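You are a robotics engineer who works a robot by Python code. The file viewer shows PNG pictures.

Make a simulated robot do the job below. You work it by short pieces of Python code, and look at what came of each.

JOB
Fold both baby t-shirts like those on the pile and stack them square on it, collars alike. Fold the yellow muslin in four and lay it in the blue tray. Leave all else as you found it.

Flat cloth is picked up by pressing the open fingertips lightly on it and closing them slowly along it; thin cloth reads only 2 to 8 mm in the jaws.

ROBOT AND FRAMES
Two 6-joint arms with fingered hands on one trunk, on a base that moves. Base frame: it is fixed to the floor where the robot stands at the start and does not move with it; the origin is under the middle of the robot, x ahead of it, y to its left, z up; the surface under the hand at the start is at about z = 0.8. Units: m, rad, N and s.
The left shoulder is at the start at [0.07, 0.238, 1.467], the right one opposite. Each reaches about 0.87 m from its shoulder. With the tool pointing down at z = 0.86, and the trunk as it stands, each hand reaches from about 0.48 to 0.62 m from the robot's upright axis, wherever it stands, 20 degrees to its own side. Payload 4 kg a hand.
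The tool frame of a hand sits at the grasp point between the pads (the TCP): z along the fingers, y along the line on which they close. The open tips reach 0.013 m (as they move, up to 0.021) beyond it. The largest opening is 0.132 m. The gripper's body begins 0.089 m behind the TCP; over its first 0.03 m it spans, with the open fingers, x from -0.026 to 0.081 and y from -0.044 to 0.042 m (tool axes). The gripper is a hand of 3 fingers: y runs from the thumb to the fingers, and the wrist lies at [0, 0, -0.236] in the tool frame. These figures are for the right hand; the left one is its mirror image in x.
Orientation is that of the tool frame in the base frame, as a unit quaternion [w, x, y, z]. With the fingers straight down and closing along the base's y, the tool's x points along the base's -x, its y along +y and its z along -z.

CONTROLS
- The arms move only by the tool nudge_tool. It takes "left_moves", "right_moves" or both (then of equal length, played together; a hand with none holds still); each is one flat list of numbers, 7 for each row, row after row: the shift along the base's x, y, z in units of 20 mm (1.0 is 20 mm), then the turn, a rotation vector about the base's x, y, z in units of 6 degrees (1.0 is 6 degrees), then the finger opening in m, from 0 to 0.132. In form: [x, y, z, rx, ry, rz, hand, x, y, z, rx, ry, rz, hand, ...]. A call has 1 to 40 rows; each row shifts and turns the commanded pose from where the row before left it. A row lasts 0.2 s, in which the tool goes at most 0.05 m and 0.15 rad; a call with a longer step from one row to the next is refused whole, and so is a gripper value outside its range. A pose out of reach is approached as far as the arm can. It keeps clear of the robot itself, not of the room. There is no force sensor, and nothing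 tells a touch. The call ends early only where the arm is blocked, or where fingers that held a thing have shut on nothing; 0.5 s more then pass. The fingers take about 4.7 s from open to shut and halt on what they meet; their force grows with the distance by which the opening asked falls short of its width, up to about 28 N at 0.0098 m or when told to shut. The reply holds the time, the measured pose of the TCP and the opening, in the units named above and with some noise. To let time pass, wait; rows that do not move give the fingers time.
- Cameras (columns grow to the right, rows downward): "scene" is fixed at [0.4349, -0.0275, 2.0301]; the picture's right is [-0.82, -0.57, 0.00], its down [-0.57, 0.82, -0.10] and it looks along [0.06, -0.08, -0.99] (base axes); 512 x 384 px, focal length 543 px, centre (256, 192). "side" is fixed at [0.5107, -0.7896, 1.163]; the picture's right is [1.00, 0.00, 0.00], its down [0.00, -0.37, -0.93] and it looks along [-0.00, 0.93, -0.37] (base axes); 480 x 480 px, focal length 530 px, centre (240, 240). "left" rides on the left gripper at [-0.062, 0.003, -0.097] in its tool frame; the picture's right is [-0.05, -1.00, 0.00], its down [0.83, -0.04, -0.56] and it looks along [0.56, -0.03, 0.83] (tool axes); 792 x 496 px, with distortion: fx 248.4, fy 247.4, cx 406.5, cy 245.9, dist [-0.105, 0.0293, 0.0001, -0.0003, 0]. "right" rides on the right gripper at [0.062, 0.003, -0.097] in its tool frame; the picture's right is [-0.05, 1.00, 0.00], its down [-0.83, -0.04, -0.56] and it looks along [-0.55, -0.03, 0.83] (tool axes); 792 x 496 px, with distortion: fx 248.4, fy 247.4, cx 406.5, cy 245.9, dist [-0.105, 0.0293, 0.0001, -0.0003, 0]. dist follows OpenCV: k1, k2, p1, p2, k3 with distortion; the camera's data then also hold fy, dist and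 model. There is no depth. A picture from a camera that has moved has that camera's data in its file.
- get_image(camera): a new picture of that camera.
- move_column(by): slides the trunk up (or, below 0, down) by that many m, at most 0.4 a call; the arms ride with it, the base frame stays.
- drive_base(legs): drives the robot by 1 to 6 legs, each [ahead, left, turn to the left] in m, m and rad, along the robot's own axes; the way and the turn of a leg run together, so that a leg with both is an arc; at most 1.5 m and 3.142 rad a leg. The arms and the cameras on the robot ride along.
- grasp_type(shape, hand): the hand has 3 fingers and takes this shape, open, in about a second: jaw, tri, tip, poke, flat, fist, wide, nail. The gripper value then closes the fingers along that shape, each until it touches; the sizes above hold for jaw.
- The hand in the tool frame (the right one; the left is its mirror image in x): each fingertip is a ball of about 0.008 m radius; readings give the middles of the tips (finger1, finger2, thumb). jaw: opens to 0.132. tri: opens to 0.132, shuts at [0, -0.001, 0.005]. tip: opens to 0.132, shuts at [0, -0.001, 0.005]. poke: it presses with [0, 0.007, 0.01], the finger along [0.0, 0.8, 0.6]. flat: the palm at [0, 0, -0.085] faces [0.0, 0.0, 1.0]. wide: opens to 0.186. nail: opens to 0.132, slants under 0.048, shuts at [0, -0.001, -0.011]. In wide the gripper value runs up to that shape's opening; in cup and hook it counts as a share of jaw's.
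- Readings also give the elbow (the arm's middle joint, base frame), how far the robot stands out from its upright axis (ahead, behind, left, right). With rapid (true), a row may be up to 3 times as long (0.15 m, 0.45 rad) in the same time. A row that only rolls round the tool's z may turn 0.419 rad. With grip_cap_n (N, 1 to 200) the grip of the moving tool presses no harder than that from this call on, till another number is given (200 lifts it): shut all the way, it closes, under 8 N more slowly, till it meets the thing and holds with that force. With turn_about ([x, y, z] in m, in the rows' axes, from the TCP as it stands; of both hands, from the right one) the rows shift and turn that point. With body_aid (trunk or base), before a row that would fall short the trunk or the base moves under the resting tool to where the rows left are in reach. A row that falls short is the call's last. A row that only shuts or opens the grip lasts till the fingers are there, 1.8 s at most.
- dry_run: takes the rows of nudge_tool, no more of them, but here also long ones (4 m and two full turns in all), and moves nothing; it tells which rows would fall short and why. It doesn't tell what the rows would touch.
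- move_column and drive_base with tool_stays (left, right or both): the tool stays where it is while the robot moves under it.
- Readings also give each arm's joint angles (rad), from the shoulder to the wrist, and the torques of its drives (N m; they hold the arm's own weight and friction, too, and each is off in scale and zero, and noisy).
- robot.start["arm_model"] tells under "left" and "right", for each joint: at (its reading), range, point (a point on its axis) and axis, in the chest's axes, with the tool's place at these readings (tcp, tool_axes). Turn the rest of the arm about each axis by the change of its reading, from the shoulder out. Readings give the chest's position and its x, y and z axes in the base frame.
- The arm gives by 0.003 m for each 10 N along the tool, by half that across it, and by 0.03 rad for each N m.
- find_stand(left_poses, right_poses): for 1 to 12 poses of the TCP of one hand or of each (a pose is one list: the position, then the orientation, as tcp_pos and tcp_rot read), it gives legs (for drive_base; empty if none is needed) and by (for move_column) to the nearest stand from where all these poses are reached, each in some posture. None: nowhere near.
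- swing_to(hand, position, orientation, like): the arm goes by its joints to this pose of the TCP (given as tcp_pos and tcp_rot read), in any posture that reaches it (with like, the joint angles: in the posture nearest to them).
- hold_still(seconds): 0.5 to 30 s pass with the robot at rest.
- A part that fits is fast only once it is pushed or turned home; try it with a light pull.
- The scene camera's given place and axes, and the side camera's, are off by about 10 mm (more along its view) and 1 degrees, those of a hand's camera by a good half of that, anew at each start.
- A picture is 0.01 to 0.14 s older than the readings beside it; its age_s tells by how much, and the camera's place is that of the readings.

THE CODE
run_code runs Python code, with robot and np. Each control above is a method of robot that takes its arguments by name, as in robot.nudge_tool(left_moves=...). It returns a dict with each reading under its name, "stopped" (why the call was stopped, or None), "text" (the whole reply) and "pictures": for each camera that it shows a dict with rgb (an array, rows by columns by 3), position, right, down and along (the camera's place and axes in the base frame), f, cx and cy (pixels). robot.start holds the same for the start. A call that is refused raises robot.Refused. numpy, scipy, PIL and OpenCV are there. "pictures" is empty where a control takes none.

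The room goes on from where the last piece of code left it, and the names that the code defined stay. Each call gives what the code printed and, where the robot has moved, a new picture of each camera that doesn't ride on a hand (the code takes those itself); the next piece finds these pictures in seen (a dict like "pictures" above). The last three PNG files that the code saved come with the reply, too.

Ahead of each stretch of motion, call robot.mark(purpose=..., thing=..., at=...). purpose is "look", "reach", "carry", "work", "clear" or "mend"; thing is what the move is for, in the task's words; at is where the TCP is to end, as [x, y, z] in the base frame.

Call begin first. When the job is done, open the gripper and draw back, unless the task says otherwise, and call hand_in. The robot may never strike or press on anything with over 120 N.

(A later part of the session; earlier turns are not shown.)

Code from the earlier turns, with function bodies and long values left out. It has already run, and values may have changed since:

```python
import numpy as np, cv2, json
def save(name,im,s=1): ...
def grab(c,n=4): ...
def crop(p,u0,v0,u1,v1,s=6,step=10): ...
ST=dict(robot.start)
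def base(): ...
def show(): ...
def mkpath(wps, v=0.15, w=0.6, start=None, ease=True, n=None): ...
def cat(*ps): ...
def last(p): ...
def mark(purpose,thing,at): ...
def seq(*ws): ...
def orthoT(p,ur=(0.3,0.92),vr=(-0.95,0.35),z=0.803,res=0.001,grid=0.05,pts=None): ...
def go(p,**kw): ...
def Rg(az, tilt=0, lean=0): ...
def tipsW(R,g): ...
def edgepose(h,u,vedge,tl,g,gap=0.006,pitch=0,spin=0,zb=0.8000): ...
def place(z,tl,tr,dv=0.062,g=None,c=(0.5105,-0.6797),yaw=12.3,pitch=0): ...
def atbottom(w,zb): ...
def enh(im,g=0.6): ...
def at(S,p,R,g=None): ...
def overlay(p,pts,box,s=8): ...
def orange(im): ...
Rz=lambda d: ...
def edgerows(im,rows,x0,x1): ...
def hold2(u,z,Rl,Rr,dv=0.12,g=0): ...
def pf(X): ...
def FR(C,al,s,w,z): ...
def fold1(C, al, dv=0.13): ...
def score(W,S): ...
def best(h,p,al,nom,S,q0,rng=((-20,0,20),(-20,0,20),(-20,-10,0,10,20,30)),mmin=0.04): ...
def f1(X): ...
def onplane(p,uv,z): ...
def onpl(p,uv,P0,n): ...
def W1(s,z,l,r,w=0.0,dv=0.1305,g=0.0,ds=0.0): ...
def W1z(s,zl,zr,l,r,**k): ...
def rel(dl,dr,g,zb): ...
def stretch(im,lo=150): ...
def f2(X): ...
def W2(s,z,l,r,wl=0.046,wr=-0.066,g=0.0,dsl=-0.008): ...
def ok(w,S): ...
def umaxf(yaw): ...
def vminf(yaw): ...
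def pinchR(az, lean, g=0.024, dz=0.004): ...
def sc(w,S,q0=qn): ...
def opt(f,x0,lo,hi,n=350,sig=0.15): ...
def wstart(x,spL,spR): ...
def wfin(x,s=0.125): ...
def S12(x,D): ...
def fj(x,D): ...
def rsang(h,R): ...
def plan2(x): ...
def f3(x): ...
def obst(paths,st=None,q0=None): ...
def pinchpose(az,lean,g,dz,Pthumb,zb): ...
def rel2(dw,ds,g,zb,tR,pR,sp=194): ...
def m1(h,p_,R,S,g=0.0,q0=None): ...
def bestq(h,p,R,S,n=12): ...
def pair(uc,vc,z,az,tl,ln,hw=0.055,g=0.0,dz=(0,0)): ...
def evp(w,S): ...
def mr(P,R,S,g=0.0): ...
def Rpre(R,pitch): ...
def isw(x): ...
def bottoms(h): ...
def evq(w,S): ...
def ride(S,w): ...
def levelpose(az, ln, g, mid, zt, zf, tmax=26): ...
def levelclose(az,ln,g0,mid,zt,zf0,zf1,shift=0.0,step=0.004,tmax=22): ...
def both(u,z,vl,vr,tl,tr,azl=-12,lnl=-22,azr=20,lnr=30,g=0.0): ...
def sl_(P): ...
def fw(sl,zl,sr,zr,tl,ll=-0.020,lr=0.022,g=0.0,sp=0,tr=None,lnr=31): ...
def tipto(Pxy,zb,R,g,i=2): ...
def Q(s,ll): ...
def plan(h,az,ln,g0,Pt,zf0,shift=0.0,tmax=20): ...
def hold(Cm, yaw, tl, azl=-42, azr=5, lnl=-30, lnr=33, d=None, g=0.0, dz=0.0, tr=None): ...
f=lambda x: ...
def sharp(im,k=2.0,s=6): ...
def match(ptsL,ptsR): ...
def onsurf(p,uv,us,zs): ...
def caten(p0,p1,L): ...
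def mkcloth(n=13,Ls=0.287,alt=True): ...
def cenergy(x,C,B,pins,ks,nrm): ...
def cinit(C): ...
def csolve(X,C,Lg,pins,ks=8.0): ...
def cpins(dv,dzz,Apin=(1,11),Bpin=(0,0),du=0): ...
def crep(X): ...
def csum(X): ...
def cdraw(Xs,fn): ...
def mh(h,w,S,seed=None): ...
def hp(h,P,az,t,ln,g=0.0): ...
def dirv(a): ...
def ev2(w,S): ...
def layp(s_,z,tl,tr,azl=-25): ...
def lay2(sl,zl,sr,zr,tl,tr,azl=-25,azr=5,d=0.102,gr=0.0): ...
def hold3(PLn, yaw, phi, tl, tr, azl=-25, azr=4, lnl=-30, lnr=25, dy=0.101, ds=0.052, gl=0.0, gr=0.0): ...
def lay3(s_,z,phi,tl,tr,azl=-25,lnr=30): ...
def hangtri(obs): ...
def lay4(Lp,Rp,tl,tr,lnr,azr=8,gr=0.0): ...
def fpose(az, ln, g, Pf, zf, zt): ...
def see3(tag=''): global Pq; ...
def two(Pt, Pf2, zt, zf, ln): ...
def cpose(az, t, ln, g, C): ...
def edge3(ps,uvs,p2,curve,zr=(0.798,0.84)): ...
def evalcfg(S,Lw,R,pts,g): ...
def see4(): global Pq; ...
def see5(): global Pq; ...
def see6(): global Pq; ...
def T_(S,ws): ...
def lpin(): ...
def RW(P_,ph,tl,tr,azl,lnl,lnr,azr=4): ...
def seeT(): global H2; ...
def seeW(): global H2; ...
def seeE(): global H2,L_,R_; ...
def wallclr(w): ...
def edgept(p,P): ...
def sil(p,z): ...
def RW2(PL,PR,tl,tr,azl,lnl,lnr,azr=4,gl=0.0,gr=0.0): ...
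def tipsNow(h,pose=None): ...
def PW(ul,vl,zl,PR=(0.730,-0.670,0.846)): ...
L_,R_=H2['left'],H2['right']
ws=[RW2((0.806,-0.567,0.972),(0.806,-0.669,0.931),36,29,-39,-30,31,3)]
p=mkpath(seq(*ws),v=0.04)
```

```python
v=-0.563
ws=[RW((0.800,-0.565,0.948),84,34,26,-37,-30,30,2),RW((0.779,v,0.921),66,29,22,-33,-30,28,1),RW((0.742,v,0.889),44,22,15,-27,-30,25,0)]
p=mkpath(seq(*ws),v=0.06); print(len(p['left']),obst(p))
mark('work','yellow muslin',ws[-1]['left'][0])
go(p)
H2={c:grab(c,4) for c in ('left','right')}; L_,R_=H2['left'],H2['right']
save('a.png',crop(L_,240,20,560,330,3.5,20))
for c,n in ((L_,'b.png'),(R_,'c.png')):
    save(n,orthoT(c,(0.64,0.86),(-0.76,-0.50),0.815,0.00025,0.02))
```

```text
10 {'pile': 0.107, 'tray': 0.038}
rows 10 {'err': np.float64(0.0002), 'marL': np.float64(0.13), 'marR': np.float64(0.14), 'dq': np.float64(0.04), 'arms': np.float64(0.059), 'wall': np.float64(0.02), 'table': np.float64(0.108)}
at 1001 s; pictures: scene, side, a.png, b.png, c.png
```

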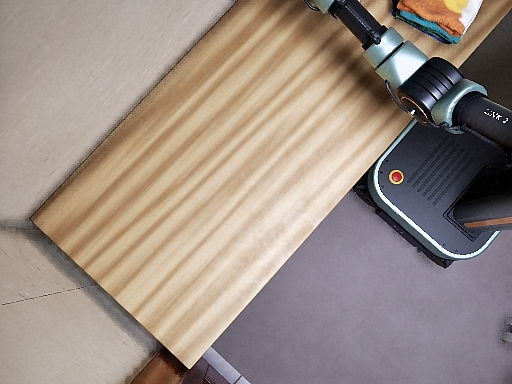

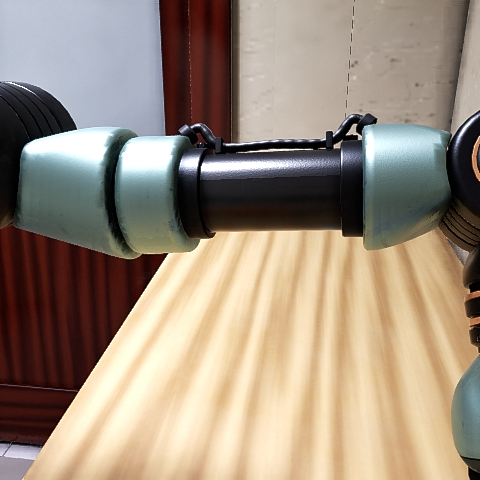

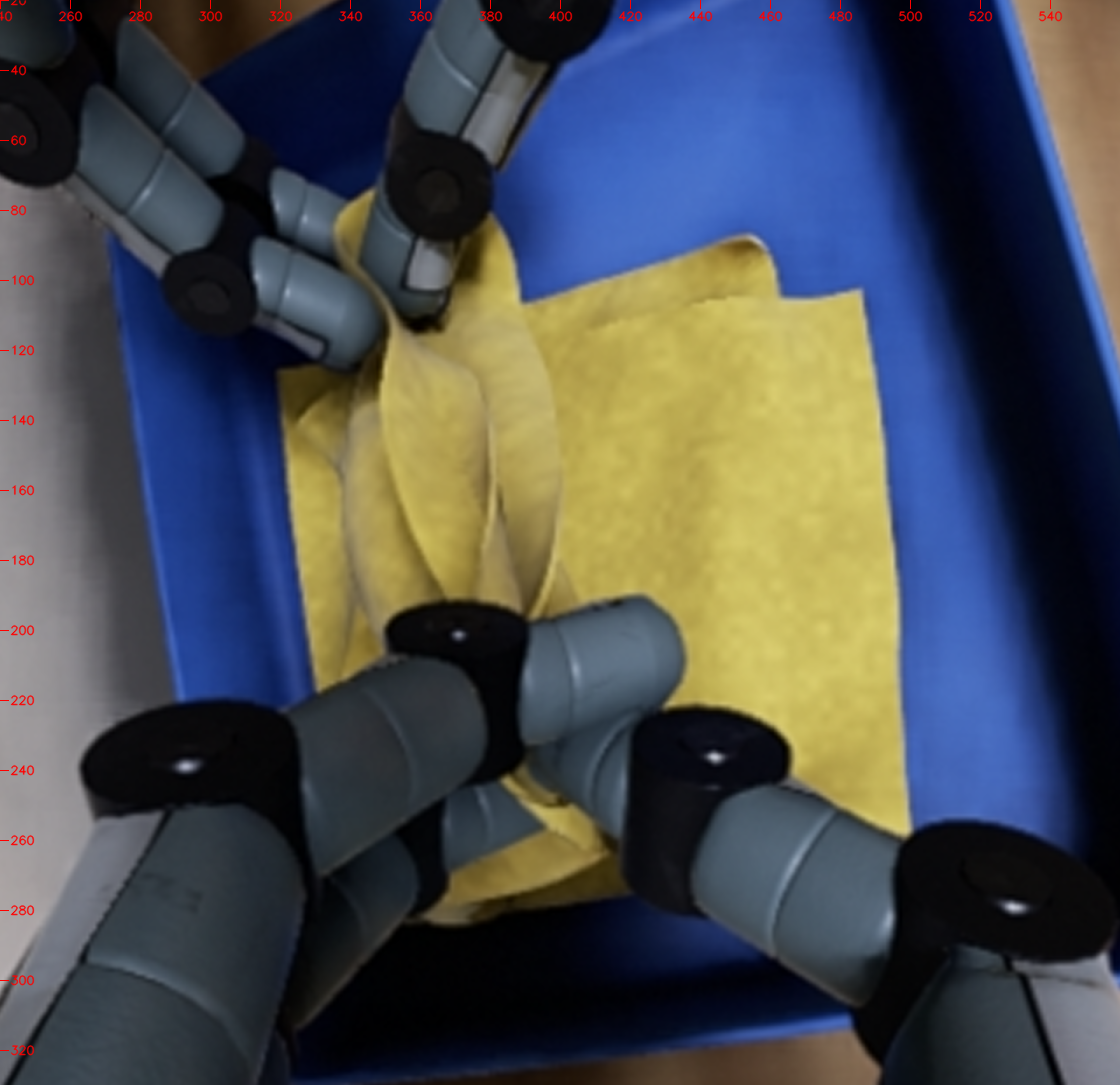

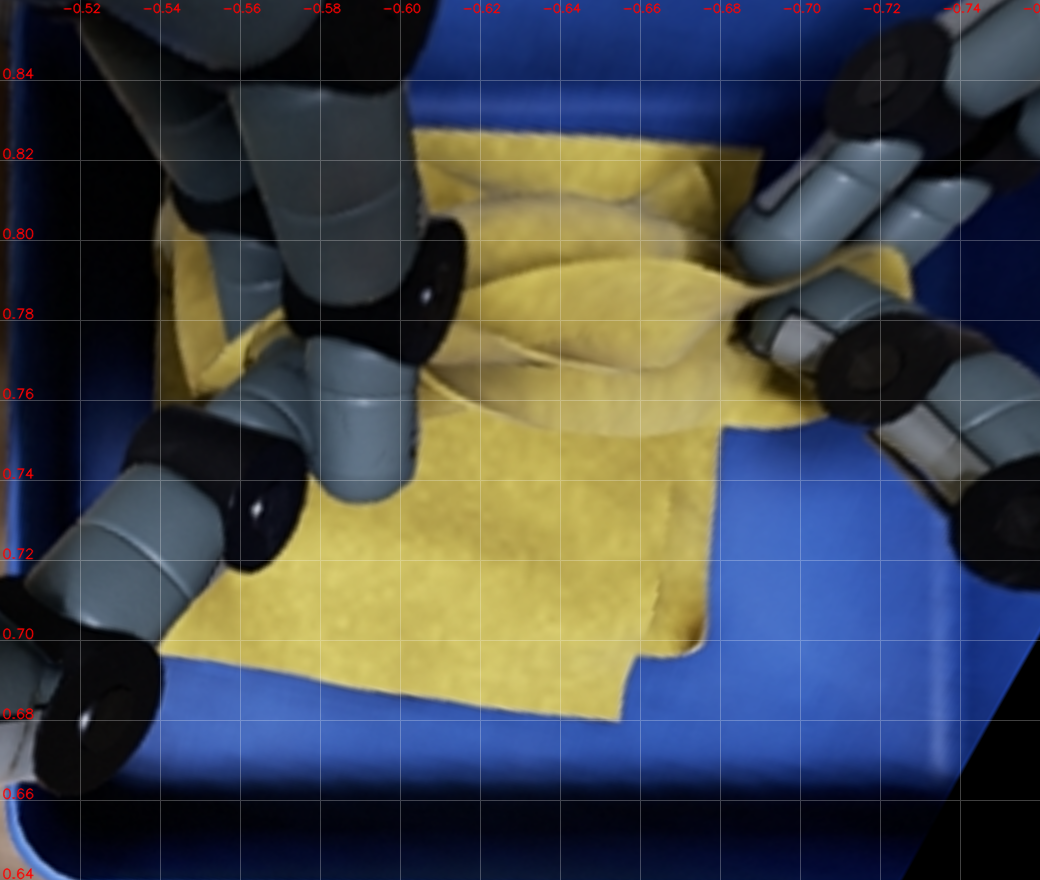

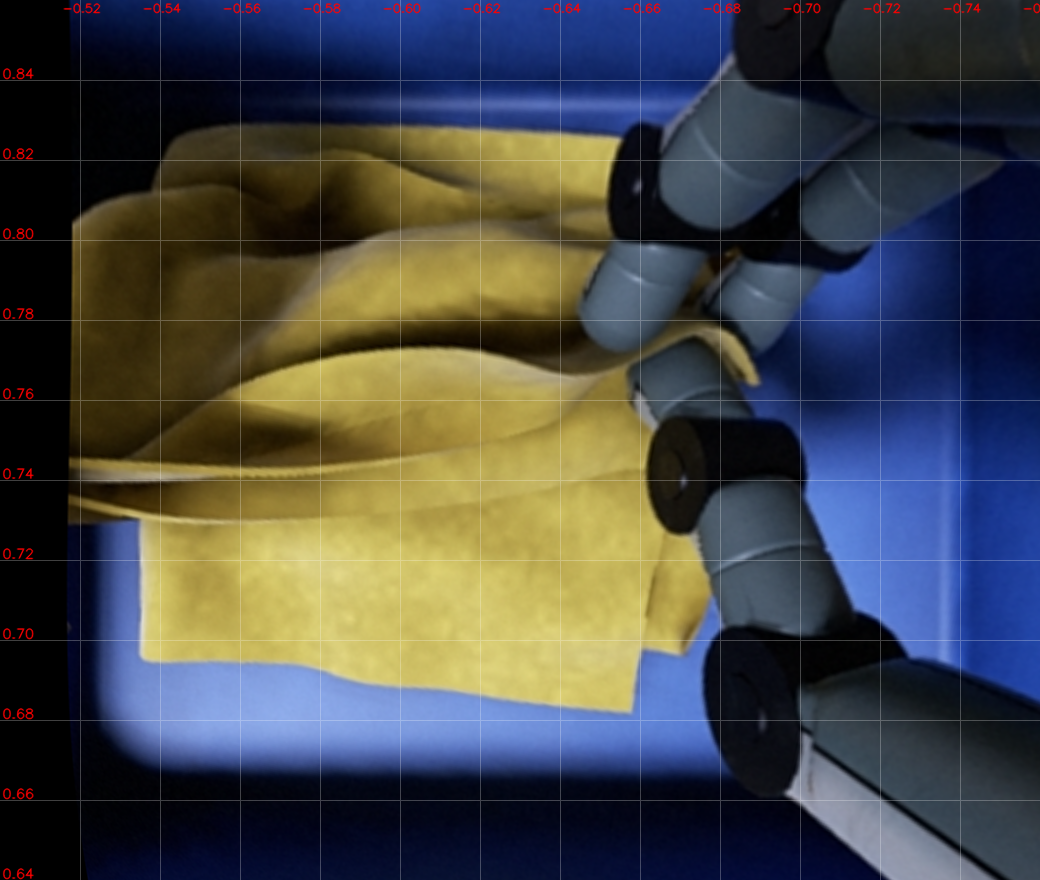

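```python
St=base(); qc={h:np.array(ST[h+'_joint angles']) for h in('left','right')}
for PL in ((0.688,-0.56,0.865),(0.688,-0.56,0.845),(0.692,-0.56,0.835),(0.696,-0.56,0.83)):
    for tl,azl,lnl in ((18,-23,-30),(12,-23,-30),(12,-30,-33),(18,-35,-33),(10,-38,-34)):
        o=[]
        for g in (0.0,0.02):
            w=RW2(PL,(0.72,-0.665,0.835),tl,10,azl,lnl,22,-2,g,g); r=ev2(w,St); o.append((r[0],r[2],r[3],obst({'left':[w['left']]})['tray']))
        print(PL,tl,azl,lnl,o)
```

```text
(0.688, -0.56, 0.865) 18 -23 -30 [(0.04, 0.0001, 0.056, 0.018), (0.04, 0.0001, 0.056, 0.009)]
(0.688, -0.56, 0.865) 12 -23 -30 [(0.07, 0.0001, 0.05, 0.019), (0.07, 0.0001, 0.05, 0.01)]
(0.688, -0.56, 0.865) 12 -30 -33 [(0.12, 0.0001, 0.057, 0.018), (0.12, 0.0001, 0.057, 0.01)]
(0.688, -0.56, 0.865) 18 -35 -33 [(0.12, 0.0001, 0.062, 0.018), (0.12, 0.0001, 0.059, 0.009)]
(0.688, -0.56, 0.865) 10 -38 -34 [(0.16, 0.0, 0.058, 0.019), (0.16, 0.0, 0.056, 0.011)]
(0.688, -0.56, 0.845) 18 -23 -30 [(0.04, 0.0001, 0.052, 0.008), (0.04, 0.0001, 0.052, -0.002)]
(0.688, -0.56, 0.845) 12 -23 -30 [(0.08, 0.0001, 0.045, 0.009), (0.08, 0.0001, 0.045, 0.0)]
(0.688, -0.56, 0.845) 12 -30 -33 [(0.13, 0.0, 0.052, 0.011), (0.13, 0.0, 0.052, 0.002)]
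(0.688, -0.56, 0.845) 18 -35 -33 [(0.13, 0.0002, 0.062, 0.01), (0.13, 0.0002, 0.062, 0.001)]
(0.688, -0.56, 0.845) 10 -38 -34 [(0.17, 0.0002, 0.053, 0.013), (0.17, 0.0002, 0.053, 0.005)]
(0.692, -0.56, 0.835) 18 -23 -30 [(0.06, 0.0001, 0.05, 0.004), (0.06, 0.0001, 0.05, -0.001)]
(0.692, -0.56, 0.835) 12 -23 -30 [(0.09, 0.0001, 0.043, 0.009), (0.09, 0.0001, 0.043, 0.003)]
(0.692, -0.56, 0.835) 12 -30 -33 [(0.14, 0.0, 0.05, 0.011), (0.14, 0.0, 0.05, 0.005)]
(0.692, -0.56, 0.835) 18 -35 -33 [(0.14, 0.0, 0.059, 0.009), (0.14, 0.0, 0.059, 0.003)]
(0.692, -0.56, 0.835) 10 -38 -34 [(0.02, 0.0001, 0.051, 0.013), (0.02, 0.0001, 0.051, 0.008)]
(0.696, -0.56, 0.83) 18 -23 -30 [(0.07, 0.0001, 0.048, 0.005), (0.07, 0.0001, 0.048, -0.002)]
(0.696, -0.56, 0.83) 12 -23 -30 [(0.1, 0.0002, 0.041, 0.009), (0.1, 0.0002, 0.041, 0.003)]
(0.696, -0.56, 0.83) 12 -30 -33 [(0.15, 0.0, 0.049, 0.012), (0.15, 0.0, 0.049, 0.006)]
(0.696, -0.56, 0.83) 18 -35 -33 [(0.15, 0.0, 0.058, 0.01), (0.15, 0.0, 0.058, 0.004)]
(0.696, -0.56, 0.83) 10 -38 -34 [(-0.19, 0.0026, 0.051, 0.011), (-0.19, 0.0026, 0.051, 0.007)]
at 1001 s; pictures: none, as the robot has not moved
```

```python
ws=[RW2((0.712,-0.560,0.878),(0.740,-0.665,0.858),16,12,-28,-32,23,-1),
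    RW2((0.690,-0.558,0.856),(0.720,-0.663,0.842),12,10,-30,-33,22,-2)]
p=mkpath(seq(*ws),v=0.05); print(len(p['left']),obst(p))
mark('work','yellow muslin',ws[-1]['left'][0])
go(p)
H2={c:grab(c,4) for c in ('left','right')}; L_,R_=H2['left'],H2['right']
save('a.png',crop(L_,200,0,520,310,3.5,20)); save('b.png',crop(R_,240,0,580,310,3.5,20))
save('c.png',np.hstack([orthoT(c,(0.64,0.86),(-0.74,-0.50),0.816,0.00035,0.02) for c in (L_,R_)]))
```

```text
8 {'pile': 0.067, 'tray': 0.017}
rows 8 {'err': np.float64(0.0002), 'marL': np.float64(0.13), 'marR': np.float64(0.06), 'dq': np.float64(0.04), 'arms': np.float64(0.052), 'wall': np.float64(0.02), 'table': np.float64(0.091)}
at 1003 s; pictures: scene, side, a.png, b.png, c.png
```

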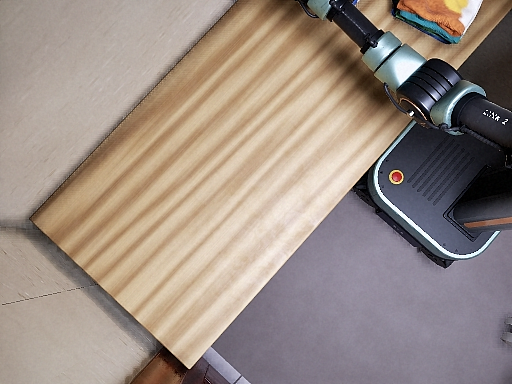

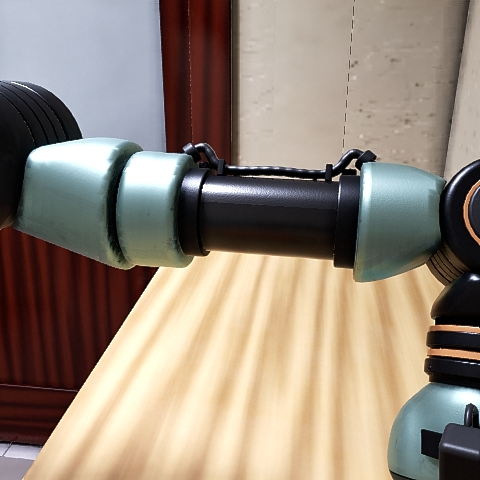

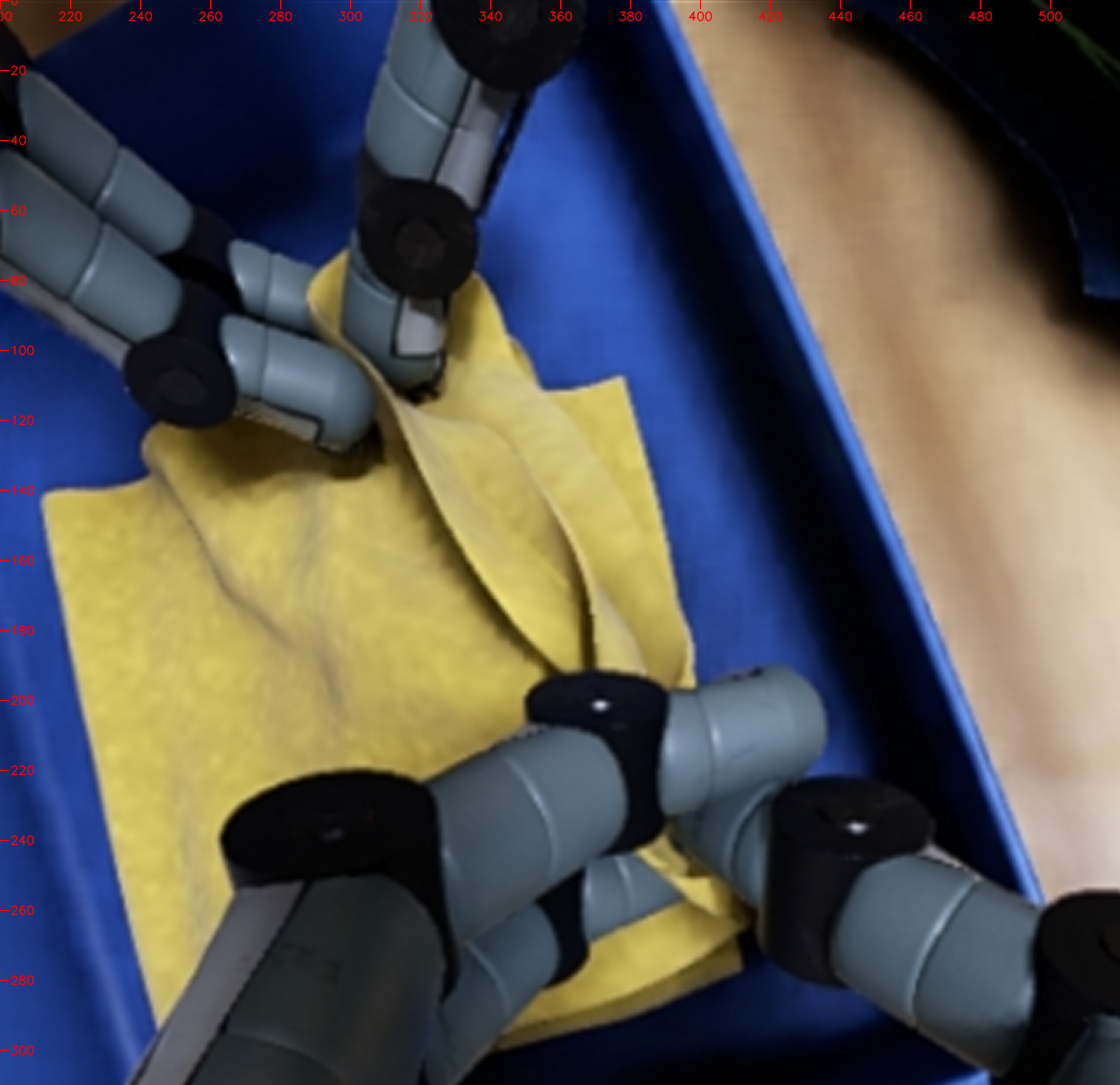

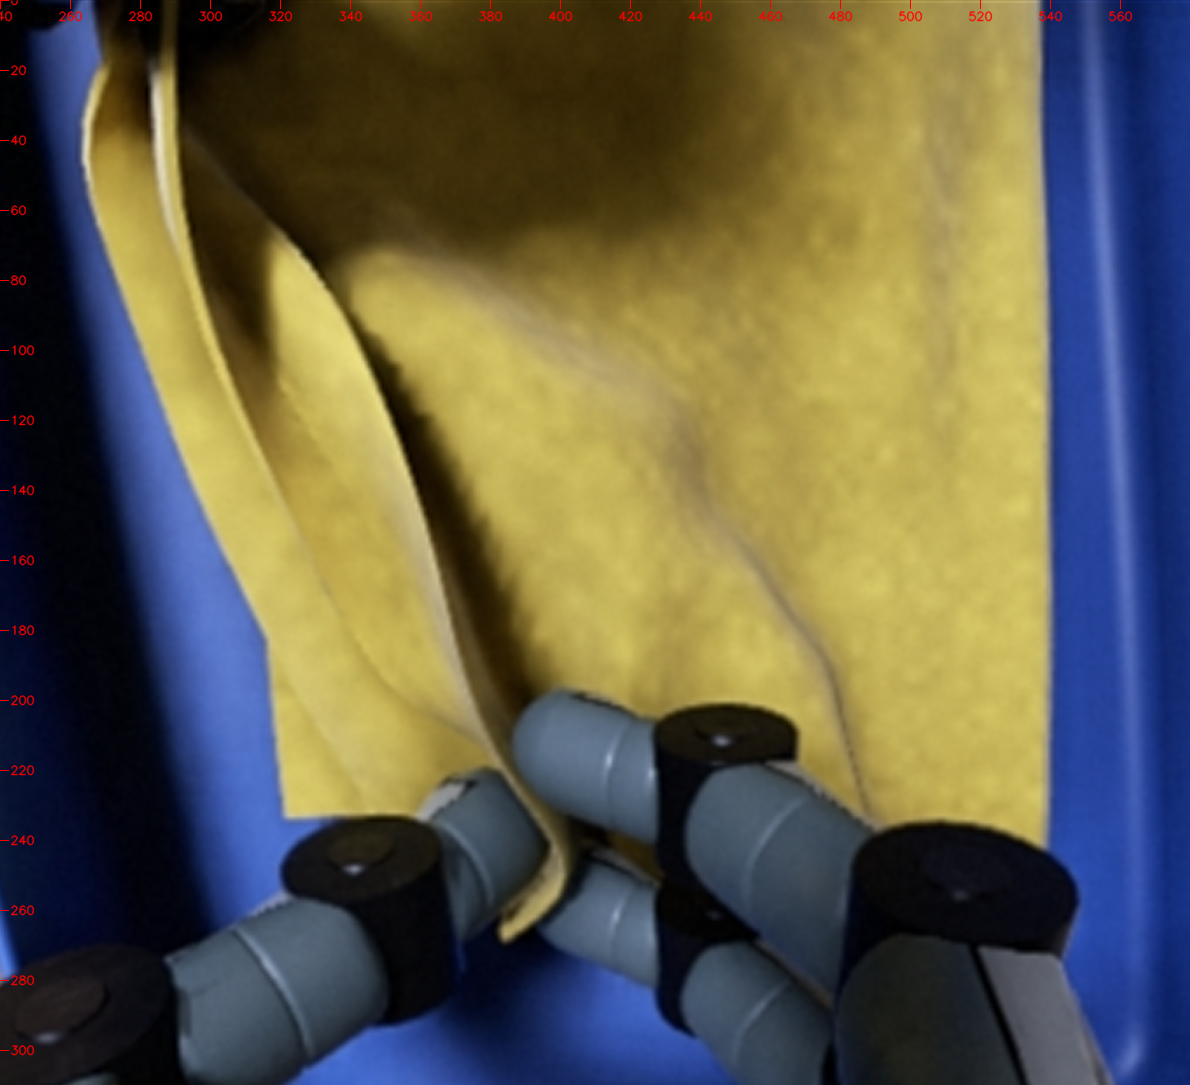

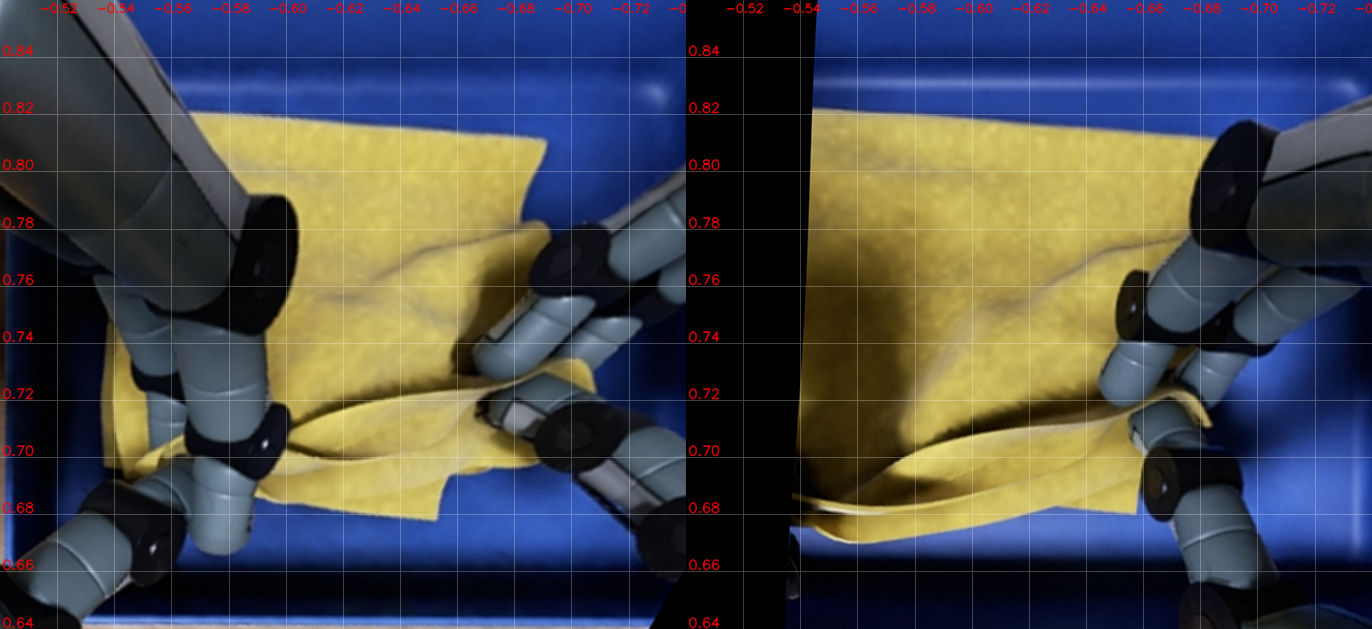

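```python
St=base(); qc={h:np.array(ST[h+'_joint angles']) for h in('left','right')}
def lowtip(h,pose):
    b=pose[0]+np.array(ST[h+'_fingertips'])@pose[1].T-[0,0,0.008]; return np.round(b[np.argmin(b[:,2])],4)
def PP(ul,ur,zl,zr): return RW2((ul,-0.560,zl),(ur,-0.648,zr),15,10,-28,-32,22,-2)
for a in ((0.713,0.722,0.835,0.83),(0.713,0.722,0.817,0.817),(0.698,0.707,0.817,0.817)):
    w=PP(*a); print(a,ev2(w,St),obst({'left':[w['left']]}),obst({'right':[w['right']]}),lowtip('left',w['left']),lowtip('right',w['right']))
```

```text
(0.713, 0.722, 0.835, 0.83) (0.15, 0.04, 0.0001, 0.029, 0.021, 0.077) {'pile': 0.104, 'tray': 0.016} {'pile': 0.067, 'tray': 0.03} [ 0.7212 -0.5592  0.8228] [ 0.7263 -0.6599  0.8174]
(0.713, 0.722, 0.817, 0.817) (0.16, 0.05, 0.0, 0.029, 0.021, 0.059) {'pile': 0.097, 'tray': 0.005} {'pile': 0.063, 'tray': 0.027} [ 0.7212 -0.5592  0.8048] [ 0.7263 -0.6599  0.8044]
(0.698, 0.707, 0.817, 0.817) (0.13, 0.02, 0.0001, 0.029, 0.021, 0.059) {'pile': 0.084, 'tray': 0.005} {'pile': 0.049, 'tray': 0.014} [ 0.7062 -0.5592  0.8048] [ 0.7113 -0.6599  0.8044]
at 1003 s; pictures: none, as the robot has not moved
```

```python
for lnr,azr,tr in ((22,-2,10),(26,0,10),(28,3,10),(30,3,12)):
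    for ul,ur in ((0.714,0.724),(0.699,0.709)):
        w=RW2((ul,-0.565,0.817),(ur,-0.643,0.817),15,tr,-28,-32,lnr,azr)
        print(lnr,azr,ul,ev2(w,St),obst({'left':[w['left']]})['tray'],obst({'right':[w['right']]}),lowtip('right',w['right']))
```

```text
22 -2 0.714 (0.16, 0.05, 0.0001, 0.02, 0.021, 0.059) 0.009 {'pile': 0.066, 'tray': 0.029} [ 0.7283 -0.6549  0.8044]
22 -2 0.699 (0.13, 0.01, 0.0001, 0.02, 0.021, 0.059) 0.009 {'pile': 0.052, 'tray': 0.016} [ 0.7133 -0.6549  0.8044]
26 0 0.714 (0.16, 0.08, 0.0001, 0.028, 0.021, 0.059) 0.009 {'pile': 0.065, 'tray': 0.028} [ 0.7288 -0.6544  0.8036]
26 0 0.699 (0.13, 0.05, 0.0001, 0.029, 0.021, 0.059) 0.009 {'pile': 0.051, 'tray': 0.016} [ 0.7138 -0.6544  0.8036]
28 3 0.714 (0.16, 0.11, 0.0, 0.034, 0.021, 0.059) 0.009 {'pile': 0.066, 'tray': 0.029} [ 0.7293 -0.6539  0.8032]
28 3 0.699 (0.13, 0.08, 0.0001, 0.034, 0.021, 0.059) 0.009 {'pile': 0.052, 'tray': 0.017} [ 0.7143 -0.6539  0.8032]
30 3 0.714 (0.16, 0.11, 0.0, 0.036, 0.021, 0.059) 0.009 {'pile': 0.06, 'tray': 0.027} [ 0.7293 -0.6538  0.803 ]
30 3 0.699 (0.13, 0.08, 0.0001, 0.036, 0.021, 0.059) 0.009 {'pile': 0.047, 'tray': 0.014} [ 0.7143 -0.6538  0.803 ]
at 1003 s; pictures: none, as the robot has not moved
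```

```python
def PP(ul,ur,zl,zr,vl=-0.565,vr=-0.643): return RW2((ul,vl,zl),(ur,vr,zr),15,10,-28,-32,28,3)
ws=[PP(0.710,0.724,0.838,0.836,-0.563,-0.646),PP(0.714,0.724,0.824,0.8255),PP(0.714,0.724,0.8172,0.8188)]
p=mkpath(seq(*ws),v=0.04); print(len(p['left']),obst(p))
mark('mend','yellow muslin',ws[-1]['left'][0])
go(p); show(); print(bottoms('left'),bottoms('right'))
Lb4=grab('left',4); Rb4=grab('right',4)
save('a.png',np.hstack([orthoT(c,(0.63,0.87),(-0.76,-0.50),0.812,0.0004,0.02) for c in (Lb4,Rb4)]))
```

```text
8 {'pile': 0.067, 'tray': 0.009}
rows 8 {'err': np.float64(0.0002), 'marL': np.float64(0.13), 'marR': np.float64(0.07), 'dq': np.float64(0.06), 'arms': np.float64(0.034), 'wall': np.float64(0.021), 'table': np.float64(0.059)}
t 1004.9 chest [ 0.104 -0.592  1.32 ] yaw -0.0 travel [-0.765, 0.175] out [0.66, 0.27, 0.3, 0.3]
left [ 0.7086 -0.5673  0.8246] err [-0.3  0.1  3.2] rot err 0.006 w 0.0 tips [[-0.0118, -0.0043, -0.0002], [0.0121, 0.0093, 0.0049], [0.0003, -0.0018, -0.0002]] 
   q [0.73, -0.129, 0.0, 0.663, 0.529, -1.379, -0.429] tau [13.42, -0.94, 0.0, 3.15, -0.22, 0.07, 0.02]
right [ 0.7221 -0.6437  0.8247] err [-0.5  0.7  3.4] rot err 0.005 w 0.0 tips [[0.0128, 0.0058, 0.0037], [-0.0126, 0.0048, 0.0041], [-0.0002, -0.0061, 0.0025]] 
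   q [0.583, -0.141, 0.0, 0.949, 0.374, -1.347, 0.007] tau [13.24, -1.52, -0.6, 4.7, -0.11, 0.06, 0.06]
[[ 0.6999 -0.5745  0.8221]
 [ 0.7219 -0.5642  0.8082]
 [ 0.707  -0.5663  0.8162]] [[ 0.7278 -0.6309  0.8204]
 [ 0.728  -0.653   0.8079]
 [ 0.7164 -0.6425  0.8135]]
at 1005 s; pictures: scene, side, a.png
```

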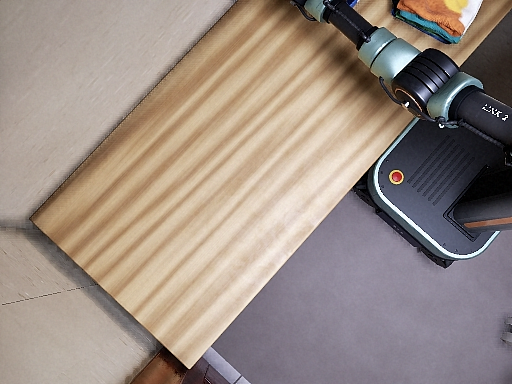

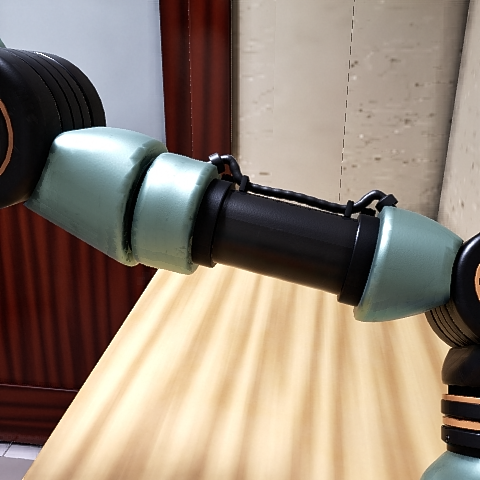

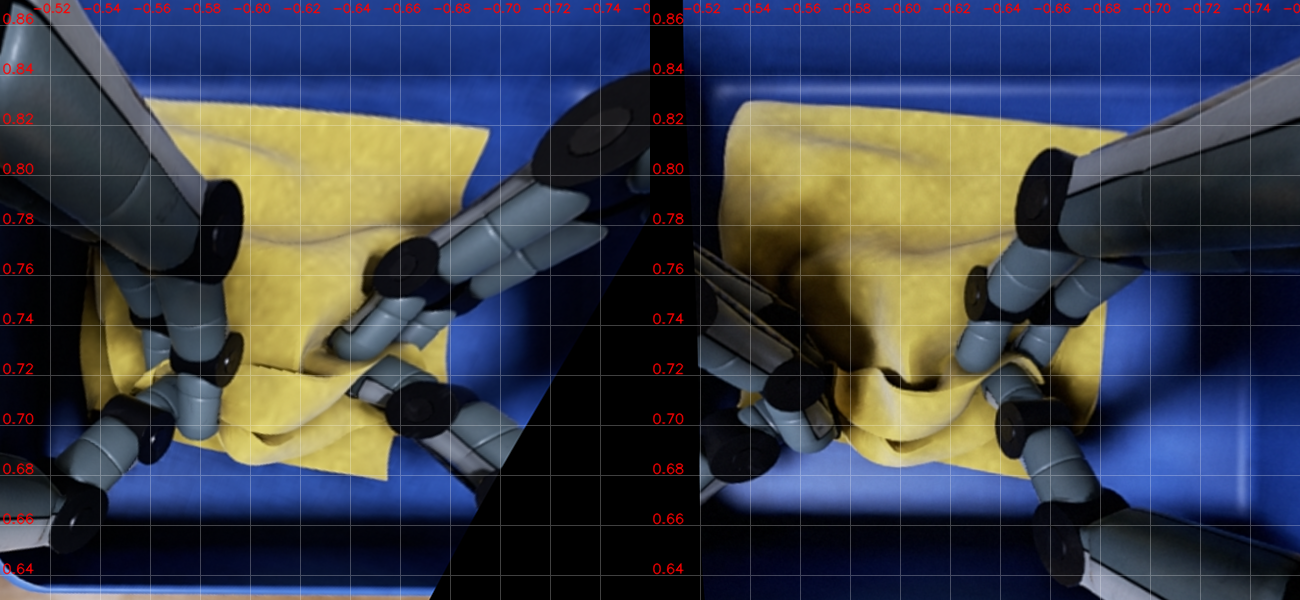

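```python
p1=mkpath(seq(PP(0.696,0.709,0.8172,0.8188)),v=0.025)
ws=[PP(0.698,0.711,0.838,0.838,-0.564,-0.649),
    RW2((0.726,-0.564,0.898),(0.742,-0.666,0.878),22,15,-29,-31,26,1),
    RW2((0.765,-0.565,0.952),(0.771,-0.668,0.916),30,22,-35,-30,29,2),
    RW2((0.800,-0.565,0.980),(0.798,-0.668,0.941),35,27,-39,-30,31,2)]
p2=mkpath(seq(*ws),v=0.09,start=last(p1))
p=cat(p1,p2); print(len(p['left']),obst(p))
mark('mend','yellow muslin',ws[-1]['left'][0])
go(p); seeE()
save('a.png',crop(L_,340,0,680,320,3,20))
for c,n in ((L_,'b.png'),(R_,'c.png')):
    save(n,orthoT(c,(0.64,0.86),(-0.76,-0.50),0.812,0.00025,0.02))
```

```text
17 {'pile': 0.053, 'tray': 0.008}
rows 17 {'err': np.float64(0.0002), 'marL': np.float64(0.11), 'marR': np.float64(0.08), 'dq': np.float64(0.08), 'arms': np.float64(0.034), 'wall': np.float64(0.02), 'table': np.float64(0.059)}
[ 0.7993 -0.5645  0.9803]
at 1009 s; pictures: scene, side, a.png, b.png, c.png
```

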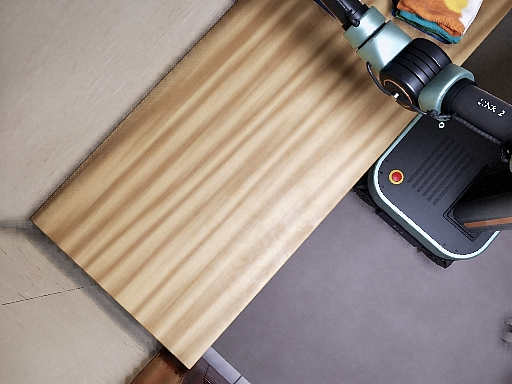

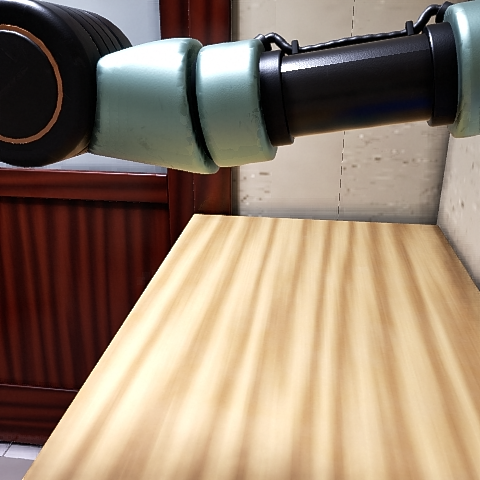

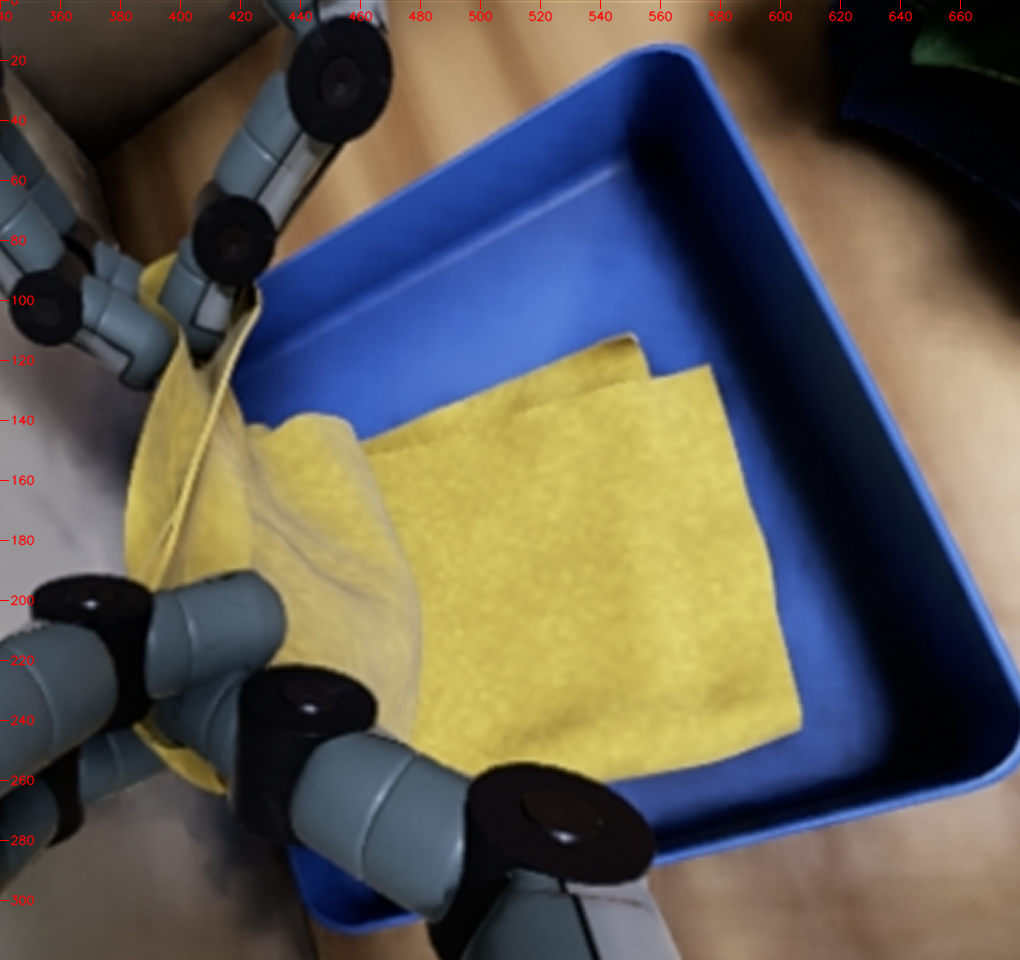

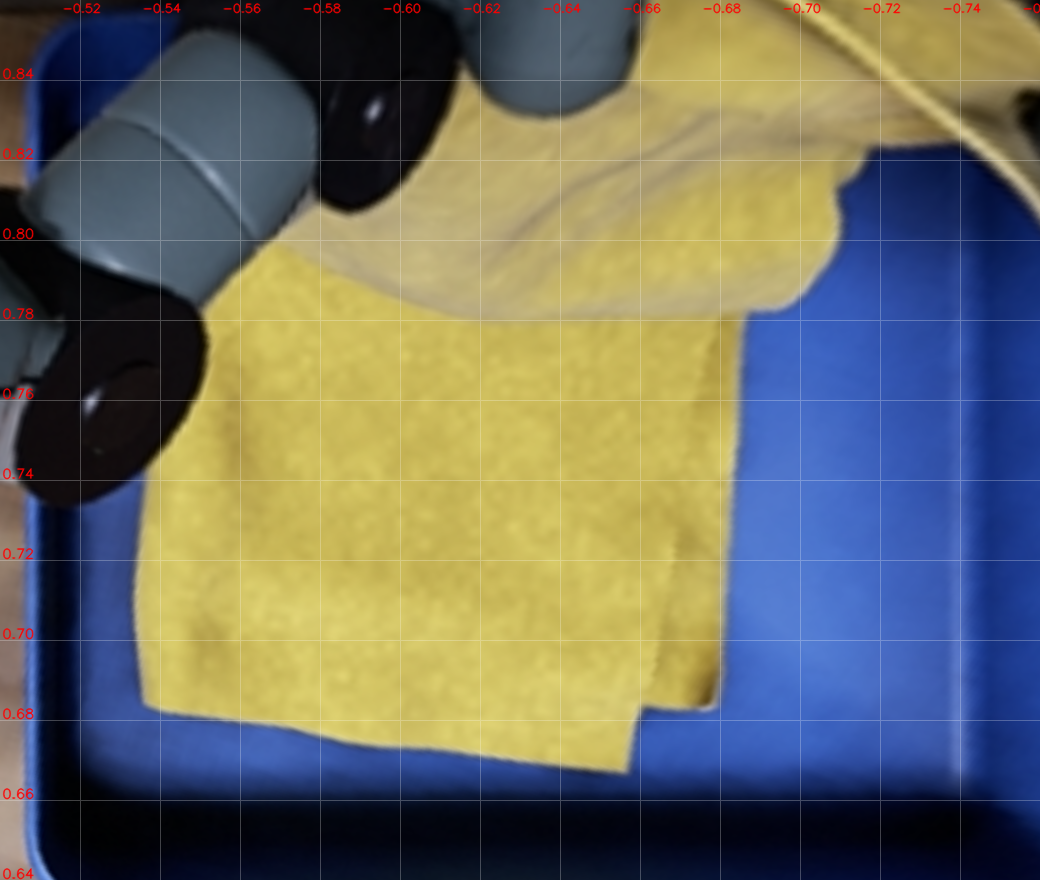

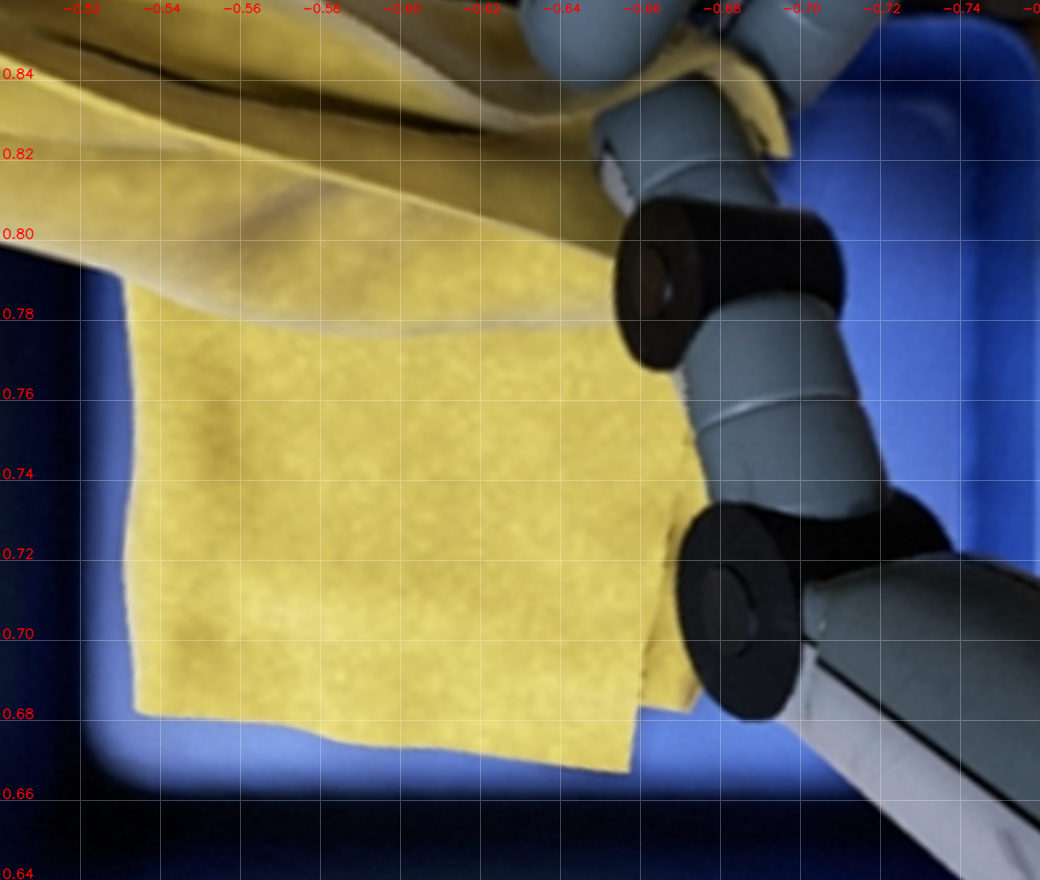

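```python
v=-0.563
ws=[RW((0.814,-0.565,0.970),92,37,30,-40,-30,31,2),RW((0.811,-0.565,0.945),86,36,29,-38,-30,30,2),RW((0.786,v,0.916),66,30,23,-33,-30,28,1),RW((0.746,v,0.885),44,22,15,-27,-30,25,0)]
p=mkpath(seq(*ws),v=0.06); print(len(p['left']),obst(p))
mark('work','yellow muslin',ws[-1]['left'][0])
go(p)
H2={c:grab(c,4) for c in ('left','right')}; L_,R_=H2['left'],H2['right']
save('a.png',crop(L_,240,20,560,330,3.5,20))
for c,n in ((L_,'b.png'),(R_,'c.png')):
    save(n,orthoT(c,(0.64,0.86),(-0.76,-0.50),0.815,0.00025,0.02))
```

```text
12 {'pile': 0.107, 'tray': 0.03}
rows 12 {'err': np.float64(0.0002), 'marL': np.float64(0.13), 'marR': np.float64(0.15), 'dq': np.float64(0.08), 'arms': np.float64(0.059), 'wall': np.float64(0.02), 'table': np.float64(0.104)}
at 1012 s; pictures: scene, side, a.png, b.png, c.png
```

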